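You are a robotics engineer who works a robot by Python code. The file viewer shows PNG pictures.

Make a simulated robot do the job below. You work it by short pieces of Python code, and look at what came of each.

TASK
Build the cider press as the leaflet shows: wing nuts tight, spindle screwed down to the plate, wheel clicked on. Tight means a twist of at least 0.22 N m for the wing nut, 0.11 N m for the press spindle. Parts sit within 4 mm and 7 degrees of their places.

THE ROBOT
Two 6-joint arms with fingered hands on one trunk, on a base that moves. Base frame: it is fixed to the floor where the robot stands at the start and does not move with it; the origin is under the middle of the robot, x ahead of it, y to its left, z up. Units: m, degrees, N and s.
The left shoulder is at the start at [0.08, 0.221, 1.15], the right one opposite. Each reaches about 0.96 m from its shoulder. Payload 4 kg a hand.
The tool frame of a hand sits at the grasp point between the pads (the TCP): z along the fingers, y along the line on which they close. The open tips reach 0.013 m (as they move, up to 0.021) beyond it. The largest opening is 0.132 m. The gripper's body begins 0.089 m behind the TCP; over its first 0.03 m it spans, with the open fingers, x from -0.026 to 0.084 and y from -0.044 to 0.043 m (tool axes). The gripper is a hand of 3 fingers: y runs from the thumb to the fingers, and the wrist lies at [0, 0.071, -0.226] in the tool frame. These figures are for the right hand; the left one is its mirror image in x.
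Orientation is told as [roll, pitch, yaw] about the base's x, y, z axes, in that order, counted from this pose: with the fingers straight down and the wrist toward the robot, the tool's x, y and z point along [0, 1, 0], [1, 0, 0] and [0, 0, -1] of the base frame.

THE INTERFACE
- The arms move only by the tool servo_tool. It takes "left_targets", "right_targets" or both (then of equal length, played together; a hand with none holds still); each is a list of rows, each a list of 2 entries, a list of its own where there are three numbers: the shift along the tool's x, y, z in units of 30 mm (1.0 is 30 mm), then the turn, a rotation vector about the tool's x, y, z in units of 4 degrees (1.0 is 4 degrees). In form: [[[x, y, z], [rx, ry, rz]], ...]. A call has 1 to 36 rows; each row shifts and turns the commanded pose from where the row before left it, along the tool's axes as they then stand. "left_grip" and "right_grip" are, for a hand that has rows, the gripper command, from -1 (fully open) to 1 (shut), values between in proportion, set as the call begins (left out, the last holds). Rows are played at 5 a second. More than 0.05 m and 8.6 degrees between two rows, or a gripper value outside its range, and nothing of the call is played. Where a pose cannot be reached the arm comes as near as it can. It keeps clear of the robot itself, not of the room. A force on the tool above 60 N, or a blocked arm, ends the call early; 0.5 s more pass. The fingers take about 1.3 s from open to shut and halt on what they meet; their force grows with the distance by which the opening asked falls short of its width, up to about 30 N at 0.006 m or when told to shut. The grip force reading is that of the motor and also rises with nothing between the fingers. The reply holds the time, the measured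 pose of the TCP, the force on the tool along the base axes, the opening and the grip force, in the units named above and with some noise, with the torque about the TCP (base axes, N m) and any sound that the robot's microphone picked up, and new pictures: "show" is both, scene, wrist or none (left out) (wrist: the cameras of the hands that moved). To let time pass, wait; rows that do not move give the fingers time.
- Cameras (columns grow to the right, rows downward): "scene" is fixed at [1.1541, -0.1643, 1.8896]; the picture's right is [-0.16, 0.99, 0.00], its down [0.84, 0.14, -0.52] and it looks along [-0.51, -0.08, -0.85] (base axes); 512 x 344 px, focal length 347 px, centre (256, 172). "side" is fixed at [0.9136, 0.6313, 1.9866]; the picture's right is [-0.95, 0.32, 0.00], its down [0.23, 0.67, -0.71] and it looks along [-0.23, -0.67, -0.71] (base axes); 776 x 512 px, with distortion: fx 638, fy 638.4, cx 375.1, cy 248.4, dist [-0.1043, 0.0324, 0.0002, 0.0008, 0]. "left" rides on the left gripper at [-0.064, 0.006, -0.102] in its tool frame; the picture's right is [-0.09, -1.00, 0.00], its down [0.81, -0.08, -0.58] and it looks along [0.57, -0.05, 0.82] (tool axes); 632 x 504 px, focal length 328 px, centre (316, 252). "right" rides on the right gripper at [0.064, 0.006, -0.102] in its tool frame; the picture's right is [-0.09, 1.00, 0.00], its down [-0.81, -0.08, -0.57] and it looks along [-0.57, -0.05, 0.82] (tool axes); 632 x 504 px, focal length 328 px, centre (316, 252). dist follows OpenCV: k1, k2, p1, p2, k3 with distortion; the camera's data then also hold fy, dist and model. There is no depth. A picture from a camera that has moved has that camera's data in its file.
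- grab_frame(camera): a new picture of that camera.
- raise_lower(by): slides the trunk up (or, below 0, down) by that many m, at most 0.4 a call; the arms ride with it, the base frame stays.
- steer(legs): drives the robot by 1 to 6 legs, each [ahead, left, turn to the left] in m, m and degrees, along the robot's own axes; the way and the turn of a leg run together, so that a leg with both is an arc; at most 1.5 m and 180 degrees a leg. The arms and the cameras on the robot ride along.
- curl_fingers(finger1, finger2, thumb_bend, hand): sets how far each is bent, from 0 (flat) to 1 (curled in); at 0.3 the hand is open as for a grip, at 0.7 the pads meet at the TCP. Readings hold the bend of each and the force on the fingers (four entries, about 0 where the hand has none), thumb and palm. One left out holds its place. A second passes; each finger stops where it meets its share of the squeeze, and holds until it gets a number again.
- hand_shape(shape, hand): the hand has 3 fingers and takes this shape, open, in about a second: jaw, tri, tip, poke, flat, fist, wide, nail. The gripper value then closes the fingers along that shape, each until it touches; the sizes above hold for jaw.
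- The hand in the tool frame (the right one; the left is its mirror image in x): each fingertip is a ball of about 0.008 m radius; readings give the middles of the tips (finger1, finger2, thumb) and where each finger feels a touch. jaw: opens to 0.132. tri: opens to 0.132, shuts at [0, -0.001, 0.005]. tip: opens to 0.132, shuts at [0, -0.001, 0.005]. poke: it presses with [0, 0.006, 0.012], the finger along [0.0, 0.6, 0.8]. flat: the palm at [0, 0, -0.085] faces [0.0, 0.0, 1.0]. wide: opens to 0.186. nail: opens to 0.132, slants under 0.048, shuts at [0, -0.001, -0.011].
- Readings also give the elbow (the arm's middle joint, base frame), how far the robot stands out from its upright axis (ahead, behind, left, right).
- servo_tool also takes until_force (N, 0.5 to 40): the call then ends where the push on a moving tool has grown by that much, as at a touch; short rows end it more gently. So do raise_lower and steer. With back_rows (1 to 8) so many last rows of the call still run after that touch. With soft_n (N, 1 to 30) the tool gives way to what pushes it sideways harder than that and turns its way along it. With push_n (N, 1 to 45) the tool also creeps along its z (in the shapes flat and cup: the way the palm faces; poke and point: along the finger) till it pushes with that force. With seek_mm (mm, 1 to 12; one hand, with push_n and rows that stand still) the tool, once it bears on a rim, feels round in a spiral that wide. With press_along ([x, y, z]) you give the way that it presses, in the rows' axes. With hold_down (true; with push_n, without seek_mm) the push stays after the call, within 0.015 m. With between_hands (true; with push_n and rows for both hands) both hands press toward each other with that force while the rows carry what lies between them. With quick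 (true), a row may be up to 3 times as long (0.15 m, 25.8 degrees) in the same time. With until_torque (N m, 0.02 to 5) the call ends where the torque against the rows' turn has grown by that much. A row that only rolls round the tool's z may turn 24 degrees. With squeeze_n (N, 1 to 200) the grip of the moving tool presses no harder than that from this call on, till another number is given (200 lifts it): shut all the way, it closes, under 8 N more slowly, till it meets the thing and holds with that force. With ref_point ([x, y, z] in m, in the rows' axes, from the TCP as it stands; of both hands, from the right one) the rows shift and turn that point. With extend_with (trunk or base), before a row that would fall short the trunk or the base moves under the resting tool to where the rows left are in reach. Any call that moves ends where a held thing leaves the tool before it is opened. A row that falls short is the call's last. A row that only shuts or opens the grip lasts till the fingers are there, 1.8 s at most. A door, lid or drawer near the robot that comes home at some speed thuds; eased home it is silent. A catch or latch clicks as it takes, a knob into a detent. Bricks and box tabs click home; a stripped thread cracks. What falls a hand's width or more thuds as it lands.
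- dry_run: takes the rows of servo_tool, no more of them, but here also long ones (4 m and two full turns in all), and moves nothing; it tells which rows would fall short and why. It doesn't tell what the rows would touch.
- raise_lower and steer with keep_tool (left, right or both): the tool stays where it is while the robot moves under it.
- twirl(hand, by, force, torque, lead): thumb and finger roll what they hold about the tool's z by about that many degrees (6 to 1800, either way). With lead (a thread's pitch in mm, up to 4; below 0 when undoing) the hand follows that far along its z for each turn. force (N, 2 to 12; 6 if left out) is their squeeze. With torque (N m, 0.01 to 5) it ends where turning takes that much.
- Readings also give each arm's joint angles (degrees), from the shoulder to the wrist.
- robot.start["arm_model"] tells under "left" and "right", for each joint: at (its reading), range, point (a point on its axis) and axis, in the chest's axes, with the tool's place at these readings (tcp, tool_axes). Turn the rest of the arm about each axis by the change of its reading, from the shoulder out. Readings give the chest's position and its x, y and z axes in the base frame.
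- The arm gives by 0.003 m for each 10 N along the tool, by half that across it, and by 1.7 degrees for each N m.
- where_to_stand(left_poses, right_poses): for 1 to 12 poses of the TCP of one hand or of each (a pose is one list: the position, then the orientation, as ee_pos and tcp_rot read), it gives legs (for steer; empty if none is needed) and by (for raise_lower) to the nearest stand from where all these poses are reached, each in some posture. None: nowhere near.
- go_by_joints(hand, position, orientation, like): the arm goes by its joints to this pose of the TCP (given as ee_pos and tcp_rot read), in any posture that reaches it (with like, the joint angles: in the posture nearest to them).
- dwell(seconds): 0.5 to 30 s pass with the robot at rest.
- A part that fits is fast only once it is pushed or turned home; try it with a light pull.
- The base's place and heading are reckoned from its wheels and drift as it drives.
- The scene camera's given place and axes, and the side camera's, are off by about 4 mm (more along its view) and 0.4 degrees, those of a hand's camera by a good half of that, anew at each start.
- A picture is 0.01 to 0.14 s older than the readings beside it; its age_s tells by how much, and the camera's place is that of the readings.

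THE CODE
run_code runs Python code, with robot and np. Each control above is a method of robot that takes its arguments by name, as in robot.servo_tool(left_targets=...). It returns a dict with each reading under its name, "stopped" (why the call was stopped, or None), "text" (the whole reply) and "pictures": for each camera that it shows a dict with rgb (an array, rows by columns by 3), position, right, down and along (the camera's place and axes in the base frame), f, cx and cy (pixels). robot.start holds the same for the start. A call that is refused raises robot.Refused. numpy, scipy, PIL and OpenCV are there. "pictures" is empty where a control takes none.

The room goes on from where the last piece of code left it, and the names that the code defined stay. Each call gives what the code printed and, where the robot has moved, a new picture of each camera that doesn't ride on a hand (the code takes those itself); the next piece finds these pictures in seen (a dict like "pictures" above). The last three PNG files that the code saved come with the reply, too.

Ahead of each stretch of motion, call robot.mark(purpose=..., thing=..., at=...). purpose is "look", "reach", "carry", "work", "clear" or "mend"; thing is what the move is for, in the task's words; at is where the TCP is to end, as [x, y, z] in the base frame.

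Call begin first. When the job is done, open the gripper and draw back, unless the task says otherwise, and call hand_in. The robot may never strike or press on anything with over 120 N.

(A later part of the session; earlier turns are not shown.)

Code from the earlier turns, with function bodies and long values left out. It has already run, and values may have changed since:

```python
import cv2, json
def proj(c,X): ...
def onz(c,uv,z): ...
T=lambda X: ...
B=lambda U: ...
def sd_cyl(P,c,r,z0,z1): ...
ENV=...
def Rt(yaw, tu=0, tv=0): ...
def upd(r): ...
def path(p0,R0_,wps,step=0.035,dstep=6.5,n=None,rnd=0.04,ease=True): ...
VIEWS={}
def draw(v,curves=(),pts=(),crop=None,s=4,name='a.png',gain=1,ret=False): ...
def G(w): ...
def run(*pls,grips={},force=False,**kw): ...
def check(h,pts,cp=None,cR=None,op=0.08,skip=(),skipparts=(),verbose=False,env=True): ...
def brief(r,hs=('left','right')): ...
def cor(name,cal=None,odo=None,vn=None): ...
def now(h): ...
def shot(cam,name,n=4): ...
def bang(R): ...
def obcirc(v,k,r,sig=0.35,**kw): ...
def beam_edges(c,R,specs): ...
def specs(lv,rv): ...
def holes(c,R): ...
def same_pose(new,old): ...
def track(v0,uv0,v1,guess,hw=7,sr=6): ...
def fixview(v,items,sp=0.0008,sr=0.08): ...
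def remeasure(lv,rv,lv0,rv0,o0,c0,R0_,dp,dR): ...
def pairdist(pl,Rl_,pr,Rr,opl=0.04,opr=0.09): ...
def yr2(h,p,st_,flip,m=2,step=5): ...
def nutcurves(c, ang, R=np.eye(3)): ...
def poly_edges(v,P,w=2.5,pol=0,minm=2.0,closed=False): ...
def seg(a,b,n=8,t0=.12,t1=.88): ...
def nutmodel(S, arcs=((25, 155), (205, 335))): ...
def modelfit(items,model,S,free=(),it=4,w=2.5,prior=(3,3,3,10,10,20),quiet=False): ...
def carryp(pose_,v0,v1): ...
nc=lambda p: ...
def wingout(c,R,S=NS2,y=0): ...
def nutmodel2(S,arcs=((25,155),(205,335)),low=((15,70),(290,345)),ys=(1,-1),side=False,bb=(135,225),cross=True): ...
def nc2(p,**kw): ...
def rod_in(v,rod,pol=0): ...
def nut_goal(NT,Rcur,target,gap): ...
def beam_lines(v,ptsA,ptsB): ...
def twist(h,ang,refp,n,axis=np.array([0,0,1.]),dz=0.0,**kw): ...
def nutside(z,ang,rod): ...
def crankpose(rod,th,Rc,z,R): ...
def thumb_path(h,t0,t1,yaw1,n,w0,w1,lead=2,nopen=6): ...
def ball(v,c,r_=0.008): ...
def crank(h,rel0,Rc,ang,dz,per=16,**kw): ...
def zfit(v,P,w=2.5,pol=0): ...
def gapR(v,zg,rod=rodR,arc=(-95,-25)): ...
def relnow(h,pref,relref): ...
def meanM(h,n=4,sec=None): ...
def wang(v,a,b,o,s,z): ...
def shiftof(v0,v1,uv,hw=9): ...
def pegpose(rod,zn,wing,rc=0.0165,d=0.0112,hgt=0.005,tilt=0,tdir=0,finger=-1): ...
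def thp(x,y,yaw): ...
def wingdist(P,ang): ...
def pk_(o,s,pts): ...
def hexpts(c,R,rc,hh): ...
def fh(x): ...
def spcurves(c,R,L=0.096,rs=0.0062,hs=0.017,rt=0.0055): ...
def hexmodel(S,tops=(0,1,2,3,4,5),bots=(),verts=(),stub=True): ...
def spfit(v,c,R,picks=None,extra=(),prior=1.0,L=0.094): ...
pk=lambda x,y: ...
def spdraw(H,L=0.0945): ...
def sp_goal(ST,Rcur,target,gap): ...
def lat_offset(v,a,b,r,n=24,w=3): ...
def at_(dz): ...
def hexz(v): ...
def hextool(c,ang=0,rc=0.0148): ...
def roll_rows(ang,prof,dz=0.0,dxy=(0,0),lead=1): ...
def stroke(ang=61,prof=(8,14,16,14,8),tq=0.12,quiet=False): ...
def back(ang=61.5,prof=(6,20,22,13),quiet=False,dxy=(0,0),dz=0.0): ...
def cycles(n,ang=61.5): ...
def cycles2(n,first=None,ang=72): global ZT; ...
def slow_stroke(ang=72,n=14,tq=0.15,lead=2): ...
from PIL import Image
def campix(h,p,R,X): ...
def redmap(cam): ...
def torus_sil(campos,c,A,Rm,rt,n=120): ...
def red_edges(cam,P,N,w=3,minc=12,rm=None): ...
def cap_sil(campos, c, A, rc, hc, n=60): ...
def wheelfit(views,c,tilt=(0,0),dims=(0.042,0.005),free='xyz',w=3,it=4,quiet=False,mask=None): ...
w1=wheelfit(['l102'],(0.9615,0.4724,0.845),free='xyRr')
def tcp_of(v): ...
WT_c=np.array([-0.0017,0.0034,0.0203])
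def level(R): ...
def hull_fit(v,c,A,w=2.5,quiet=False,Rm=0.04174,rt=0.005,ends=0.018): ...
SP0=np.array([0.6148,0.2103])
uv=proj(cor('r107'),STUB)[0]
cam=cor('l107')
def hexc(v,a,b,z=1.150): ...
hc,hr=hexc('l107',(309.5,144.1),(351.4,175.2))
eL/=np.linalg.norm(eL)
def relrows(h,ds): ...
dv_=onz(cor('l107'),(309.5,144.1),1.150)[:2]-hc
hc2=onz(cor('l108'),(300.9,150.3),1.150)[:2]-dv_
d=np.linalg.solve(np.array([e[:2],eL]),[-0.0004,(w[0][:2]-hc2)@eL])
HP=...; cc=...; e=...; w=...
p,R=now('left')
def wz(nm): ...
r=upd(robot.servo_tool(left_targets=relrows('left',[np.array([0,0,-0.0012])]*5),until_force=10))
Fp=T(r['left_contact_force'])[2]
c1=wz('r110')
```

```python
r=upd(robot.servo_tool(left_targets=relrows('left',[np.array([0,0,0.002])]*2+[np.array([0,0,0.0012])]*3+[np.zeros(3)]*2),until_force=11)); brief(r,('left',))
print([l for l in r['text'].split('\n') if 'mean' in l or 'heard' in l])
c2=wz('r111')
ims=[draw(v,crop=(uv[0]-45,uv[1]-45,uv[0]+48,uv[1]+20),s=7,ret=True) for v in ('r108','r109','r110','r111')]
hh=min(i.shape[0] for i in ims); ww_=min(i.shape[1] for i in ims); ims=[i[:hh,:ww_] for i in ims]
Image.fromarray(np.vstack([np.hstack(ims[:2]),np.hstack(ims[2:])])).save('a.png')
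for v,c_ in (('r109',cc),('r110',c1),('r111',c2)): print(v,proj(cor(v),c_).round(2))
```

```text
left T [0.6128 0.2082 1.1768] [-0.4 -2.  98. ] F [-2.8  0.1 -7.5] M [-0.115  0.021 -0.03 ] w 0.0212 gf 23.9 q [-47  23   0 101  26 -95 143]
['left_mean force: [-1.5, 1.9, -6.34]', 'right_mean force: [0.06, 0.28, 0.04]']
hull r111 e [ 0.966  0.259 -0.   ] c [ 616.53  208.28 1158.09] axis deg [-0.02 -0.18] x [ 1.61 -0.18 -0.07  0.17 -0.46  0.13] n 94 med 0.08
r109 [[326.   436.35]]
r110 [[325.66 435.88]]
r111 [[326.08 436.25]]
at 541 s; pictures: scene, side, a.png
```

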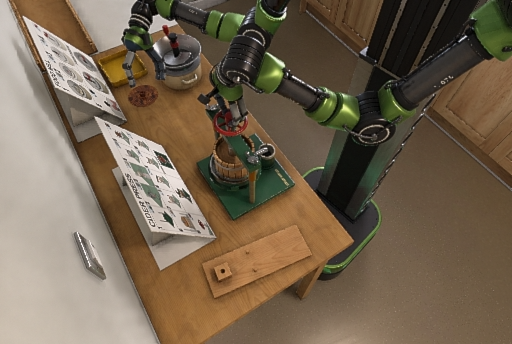

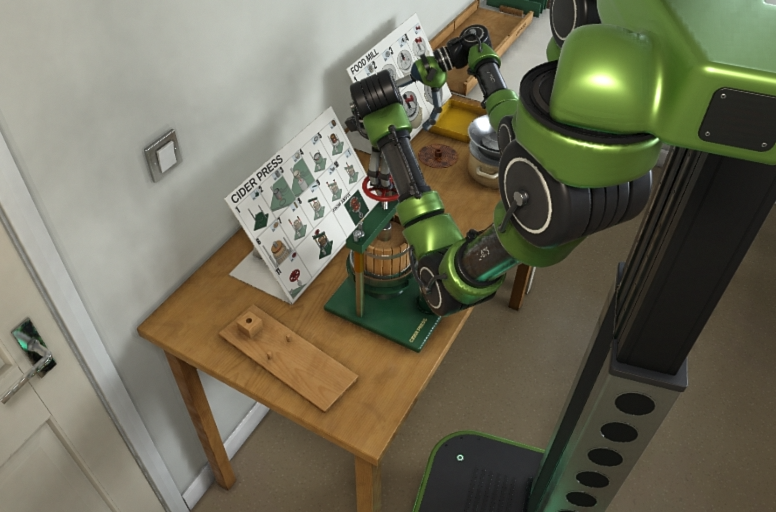

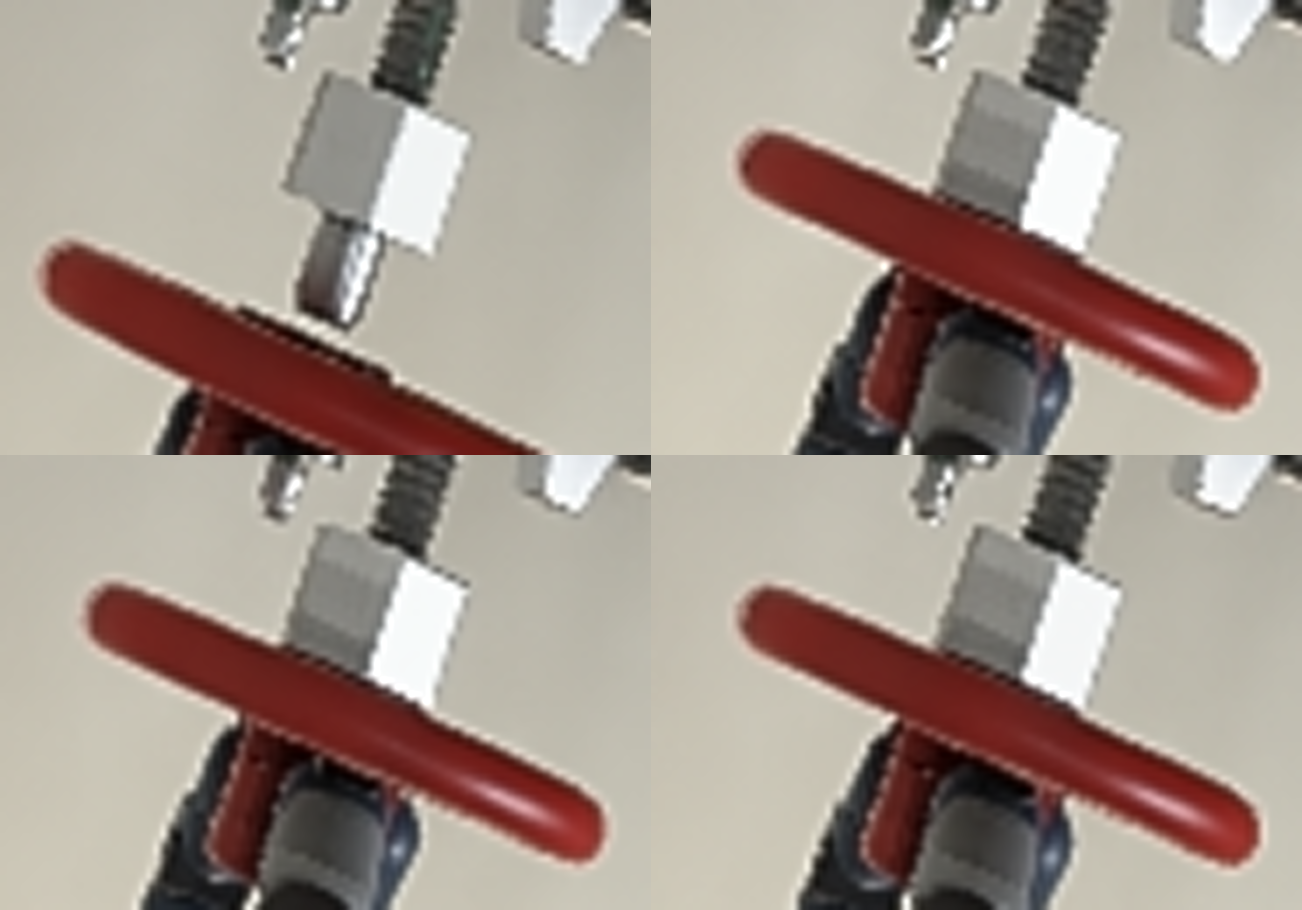

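```python
ENV['wheel']=lambda P:np.minimum(sd_cyl(P,(0.6153,0.209),0.047,1.152,1.163),sd_cyl(P,(0.6153,0.209),0.014,1.15,1.185))
p,R=now('left'); pend=np.array([0.61,0.43,1.265]); Re=Rt(122)
pts=[(p+[0,0,-0.0015],R),(p+[0,0,-0.0015],R)]+path(p+[0,0,-0.0015],R,[(p+[0,0,0.05],R),(p+[0,0.06,0.072],Rt(104)),(pend,Re)],step=0.032,dstep=6,rnd=0.022)
check('left',pts,op=0.05,verbose=True)
```

```text
0 [0.613 0.206 1.176] [-46.  23.   0. 101.  27. -95. 142.] 20 (0.0, 'wheel', 'fing')
1 [0.613 0.206 1.176] [-46.  23.   0. 101.  27. -95. 142.] 20 (0.0, 'wheel', 'fing')
2 [0.613 0.206 1.192] [-46.  24.   0. 102.  27. -97. 143.] 18 (0.011, 'wheel', 'fing')
3 [0.613 0.209 1.219] [ -46.   26.    0.  104.   27. -101.  145.] 14 (0.026, 'wheel', 'fing')
4 [0.613 0.227 1.236] [ -44.   26.    0.  107.   28. -103.  147.] 12 (0.038, 'wheel', 'fing')
5 [0.613 0.255 1.245] [ -41.   25.    0.  112.   29. -105.  149.] 10 (0.048, 'wheel', 'fing')
6 [0.613 0.283 1.251] [ -38.   23.    0.  115.   29. -107.  150.] 8 (0.061, 'wheel', 'fing')
7 [0.612 0.312 1.254] [ -35.   22.    0.  119.   30. -108.  151.] 7 (0.079, 'wheel', 'fing')
8 [0.612 0.341 1.257] [ -32.   20.    0.  122.   30. -109.  151.] 6 (0.097, 'wheel', 'fing')
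9 [0.611 0.369 1.259] [ -28.   19.    0.  124.   30. -111.  152.] 4 (0.117, 'wheel', 'fing')
10 [0.611 0.398 1.262] [ -25.   18.    0.  126.   31. -112.  152.] 3 (0.124, 'nutL', 'fing')
11 [0.61  0.42  1.264] [ -22.   18.    0.  128.   32. -113.  153.] 2 (0.126, 'nutL', 'fing')
12 [0.61  0.43  1.265] [ -20.   18.    0.  128.   32. -113.  153.] 2 (0.127, 'nutL', 'fing')
left rows 13 margin 2 max dq 4 clear (0.0, 'wheel', 'fing', 0) q end [ -20.   18.    0.  128.   32. -113.  153.]
at 541 s; pictures: none, as the robot has not moved
```

```python
pend=np.array([0.68,0.43,1.25]); Re=Rt(128)
p0_=p+[0,0,-0.001]
pts=[(p0_,R),(p0_,R)]+path(p0_,R,[(p+[0,0,0.045],R),(p+[0.018,0.06,0.062],Rt(106)),(pend,Re)],step=0.032,dstep=6,rnd=0.02)
check('left',pts[2:],op=0.044)
robot.mark(purpose='clear',thing='wheel',at=[float(x) for x in B(pend)])
r=run(dict(h='left',p0=p,R0=R,pts=pts),grips={'left':G(0.044)})
for cam_,nm in (('side','s112'),('scene','c112'),('left','l112'),('right','r112')): shot(cam_,nm,6)
PCc=np.array([0.60,0.209,1.02])
u_=proj(cor('s112'),PCc)[0]; draw('s112',crop=(u_[0]-100,u_[1]-100,u_[0]+110,u_[1]+115),s=5,name='a.png',gain=1.25)
draw('l112',s=2,name='b.png',gain=1.2)
im=draw('r112',crop=(290,140,500,480),s=4,ret=True,gain=1.2); Image.fromarray(im[::-1,::-1]).save('c.png')
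```

```text
left rows 11 margin 10 max dq 3 clear (0.008, 'wheel', 'fing', 0) q end [ -20.   23.    0.  115.   27. -105.  152.]
left T [0.6807 0.4301 1.2516] [  0.1   0.2 128. ] F [ 0.4 -0.3  0.8] M [ 0.022 -0.006 -0.04 ] w 0.0445 gf 0.1 q [ -20   23    0  116   27 -106  152]
  at [0.6819 0.4299 1.2522] [ -0.06   0.13 127.69] err mm [ 1.9 -0.1  2.2]
a.png crop (289, 136) scale 5
b.png crop (0, 0) scale 2
at 544 s; pictures: scene, side, a.png, b.png, c.png
```

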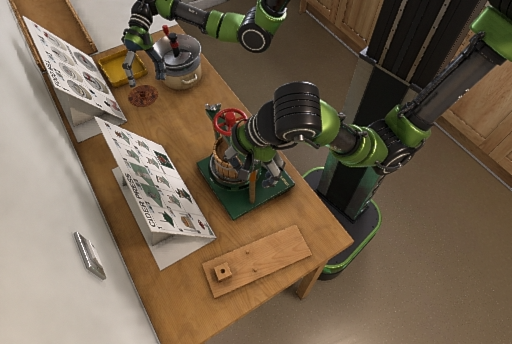

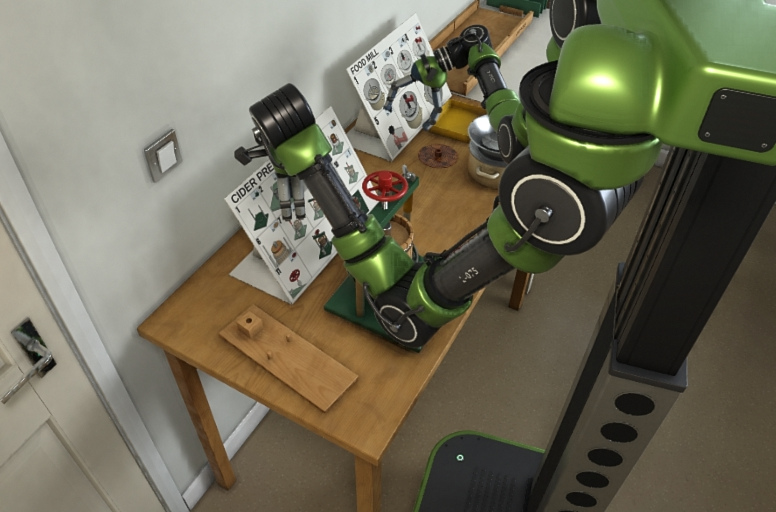

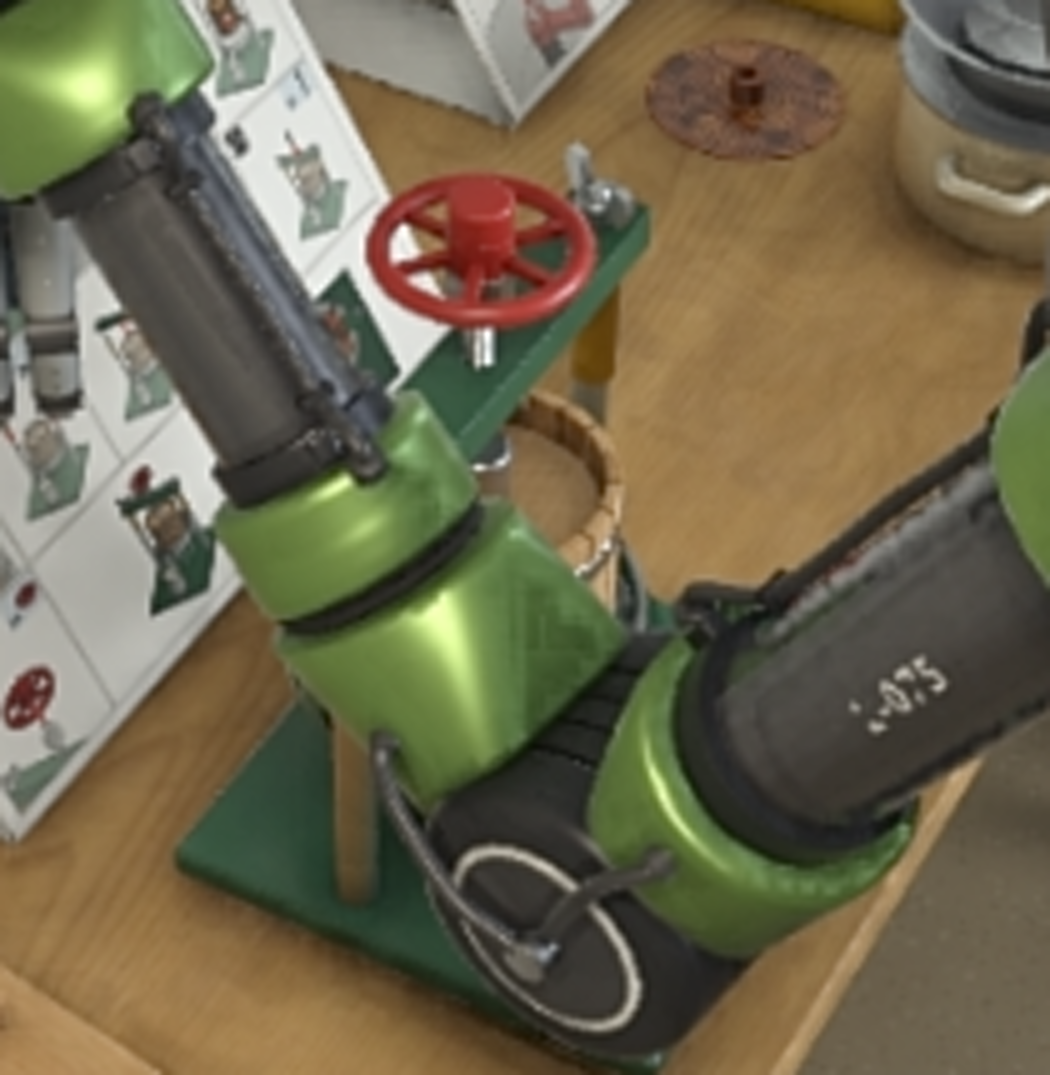

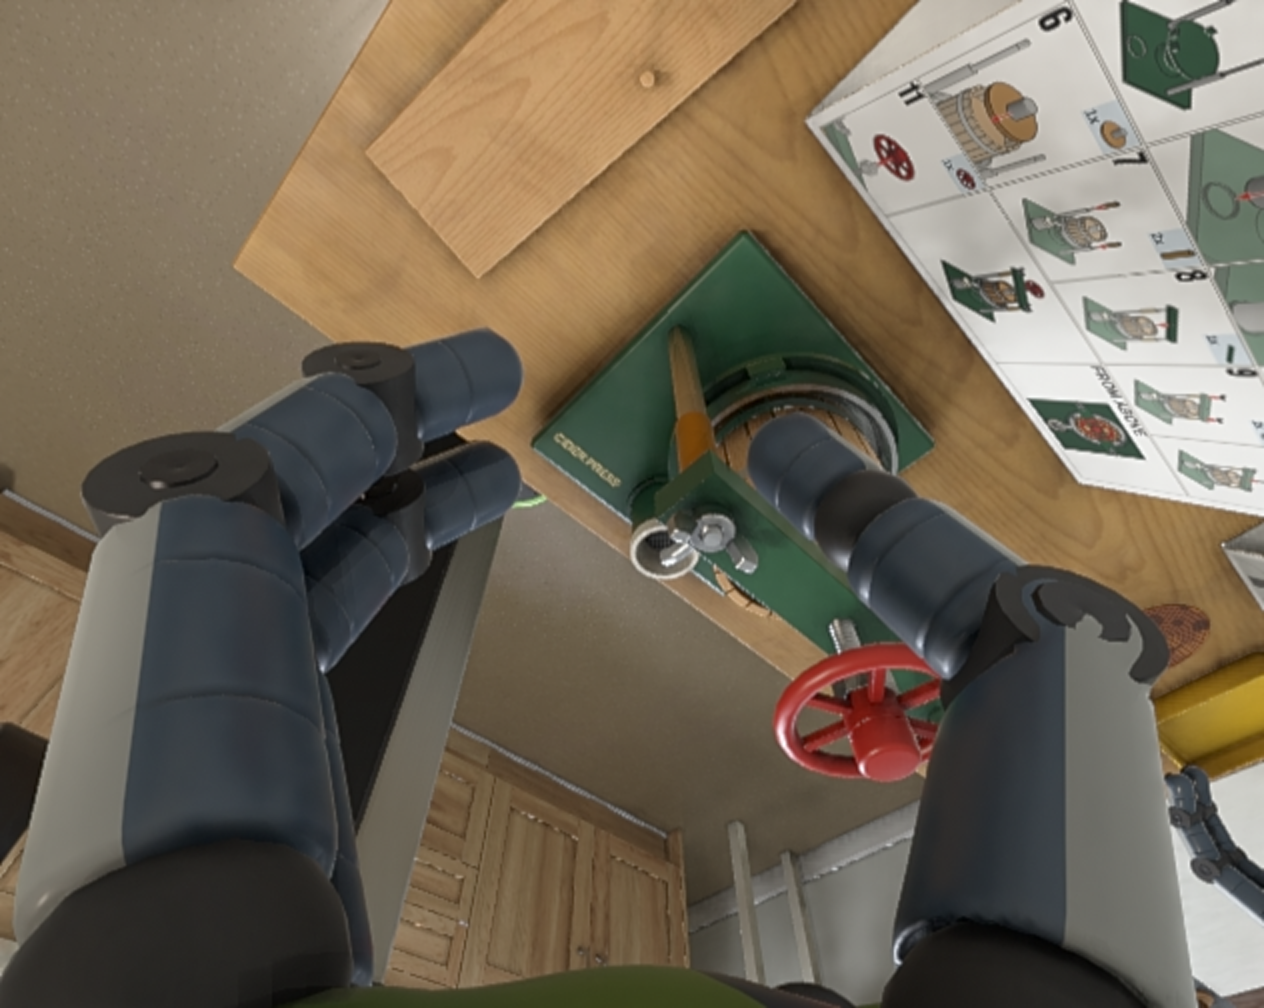

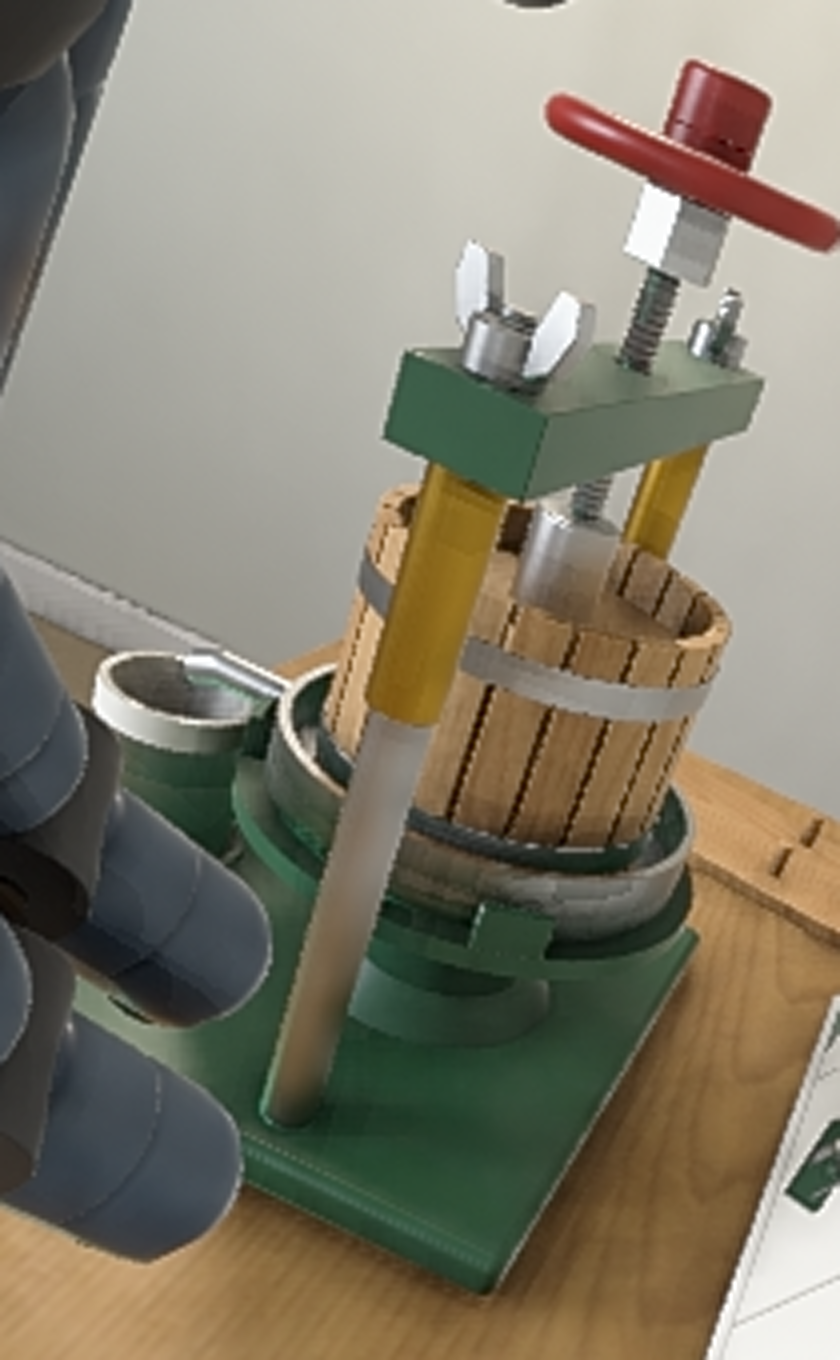

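```python
c3,A3,_,_=hull_fit('r112',c2,np.eye(3)); print(proj(cor('r112'),c3).round(2))
a0=np.array(robot.start['pictures']['scene']['rgb']); a1=VIEWS['c112']['rgb'].astype(np.uint8)
im=np.hstack([a0[:,:340],a1[:,:340]]); Image.fromarray(cv2.resize(im,None,fx=2.6,fy=2.6,interpolation=cv2.INTER_CUBIC)).save('a.png')
b0=np.array(robot.start['pictures']['side']['rgb']); b1=VIEWS['s112']['rgb'].astype(np.uint8)
im=np.hstack([b0[:470,120:560],b1[:470,120:560]]); Image.fromarray(cv2.resize(im,None,fx=2,fy=2,interpolation=cv2.INTER_CUBIC)).save('b.png')
```

```text
hull r112 e [ 0.967  0.255 -0.   ] c [ 616.42  208.25 1158.06] axis deg [-0.29  0.05] x [-0.11 -0.03 -0.27 -0.13 -0.45  0.12] n 101 med 0.12
[[325.88 436.14]]
at 544 s; pictures: a.png, b.png
```

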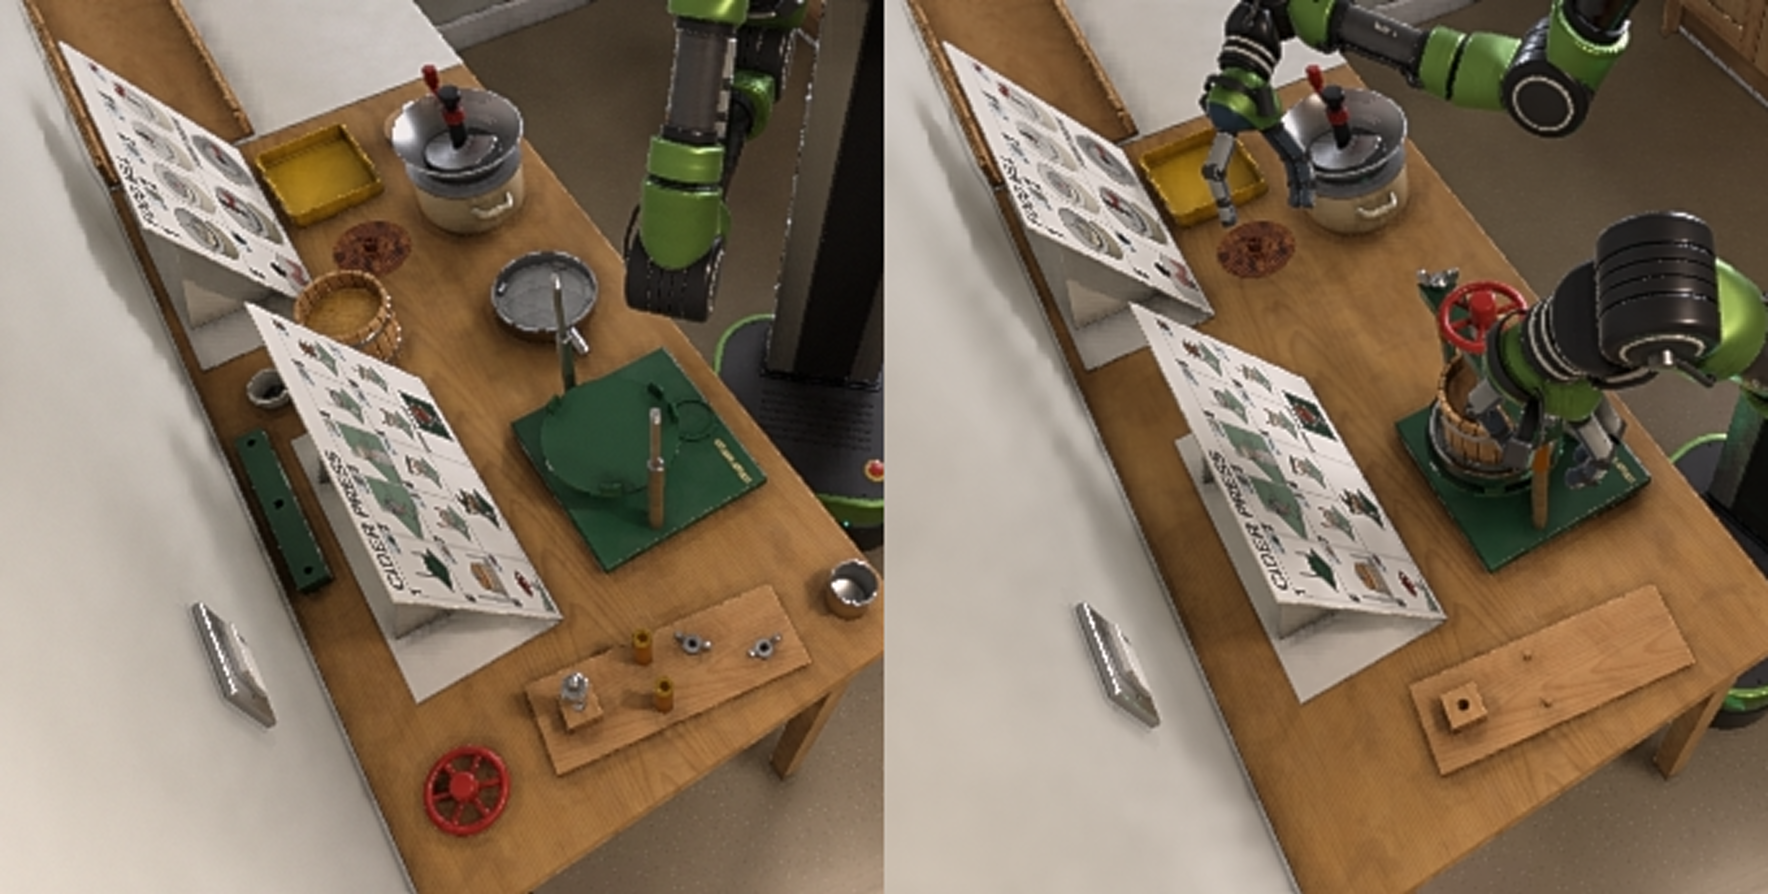

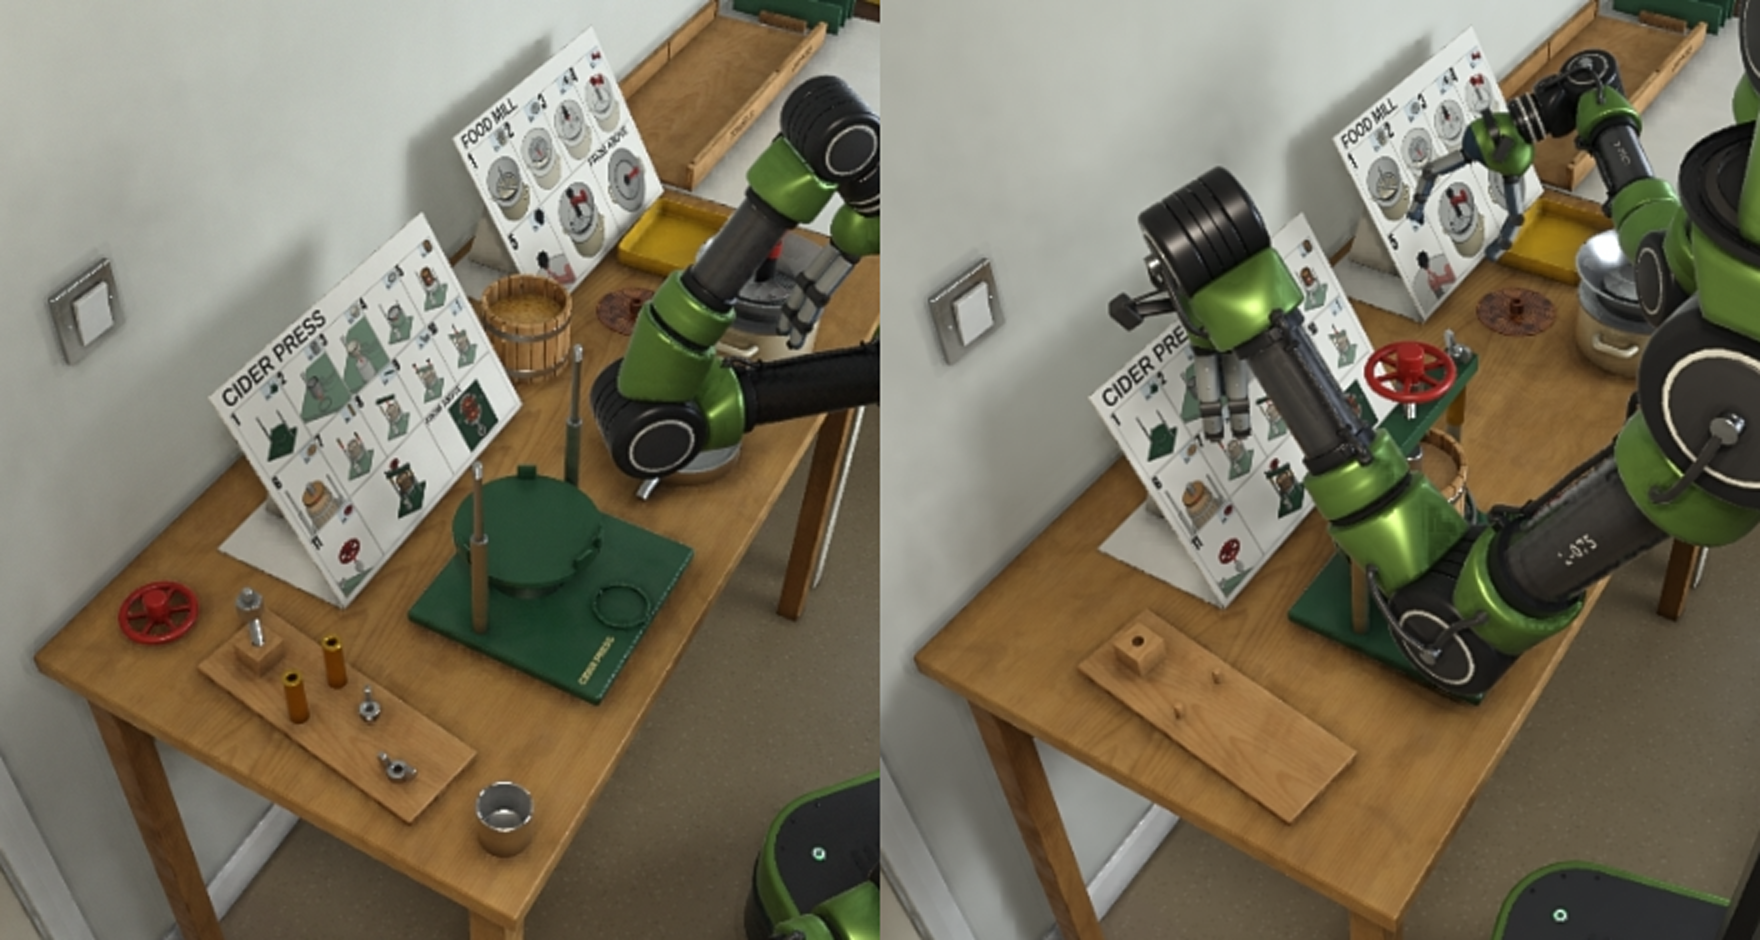

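Request:
hand_in()

```text
Handed in.
```

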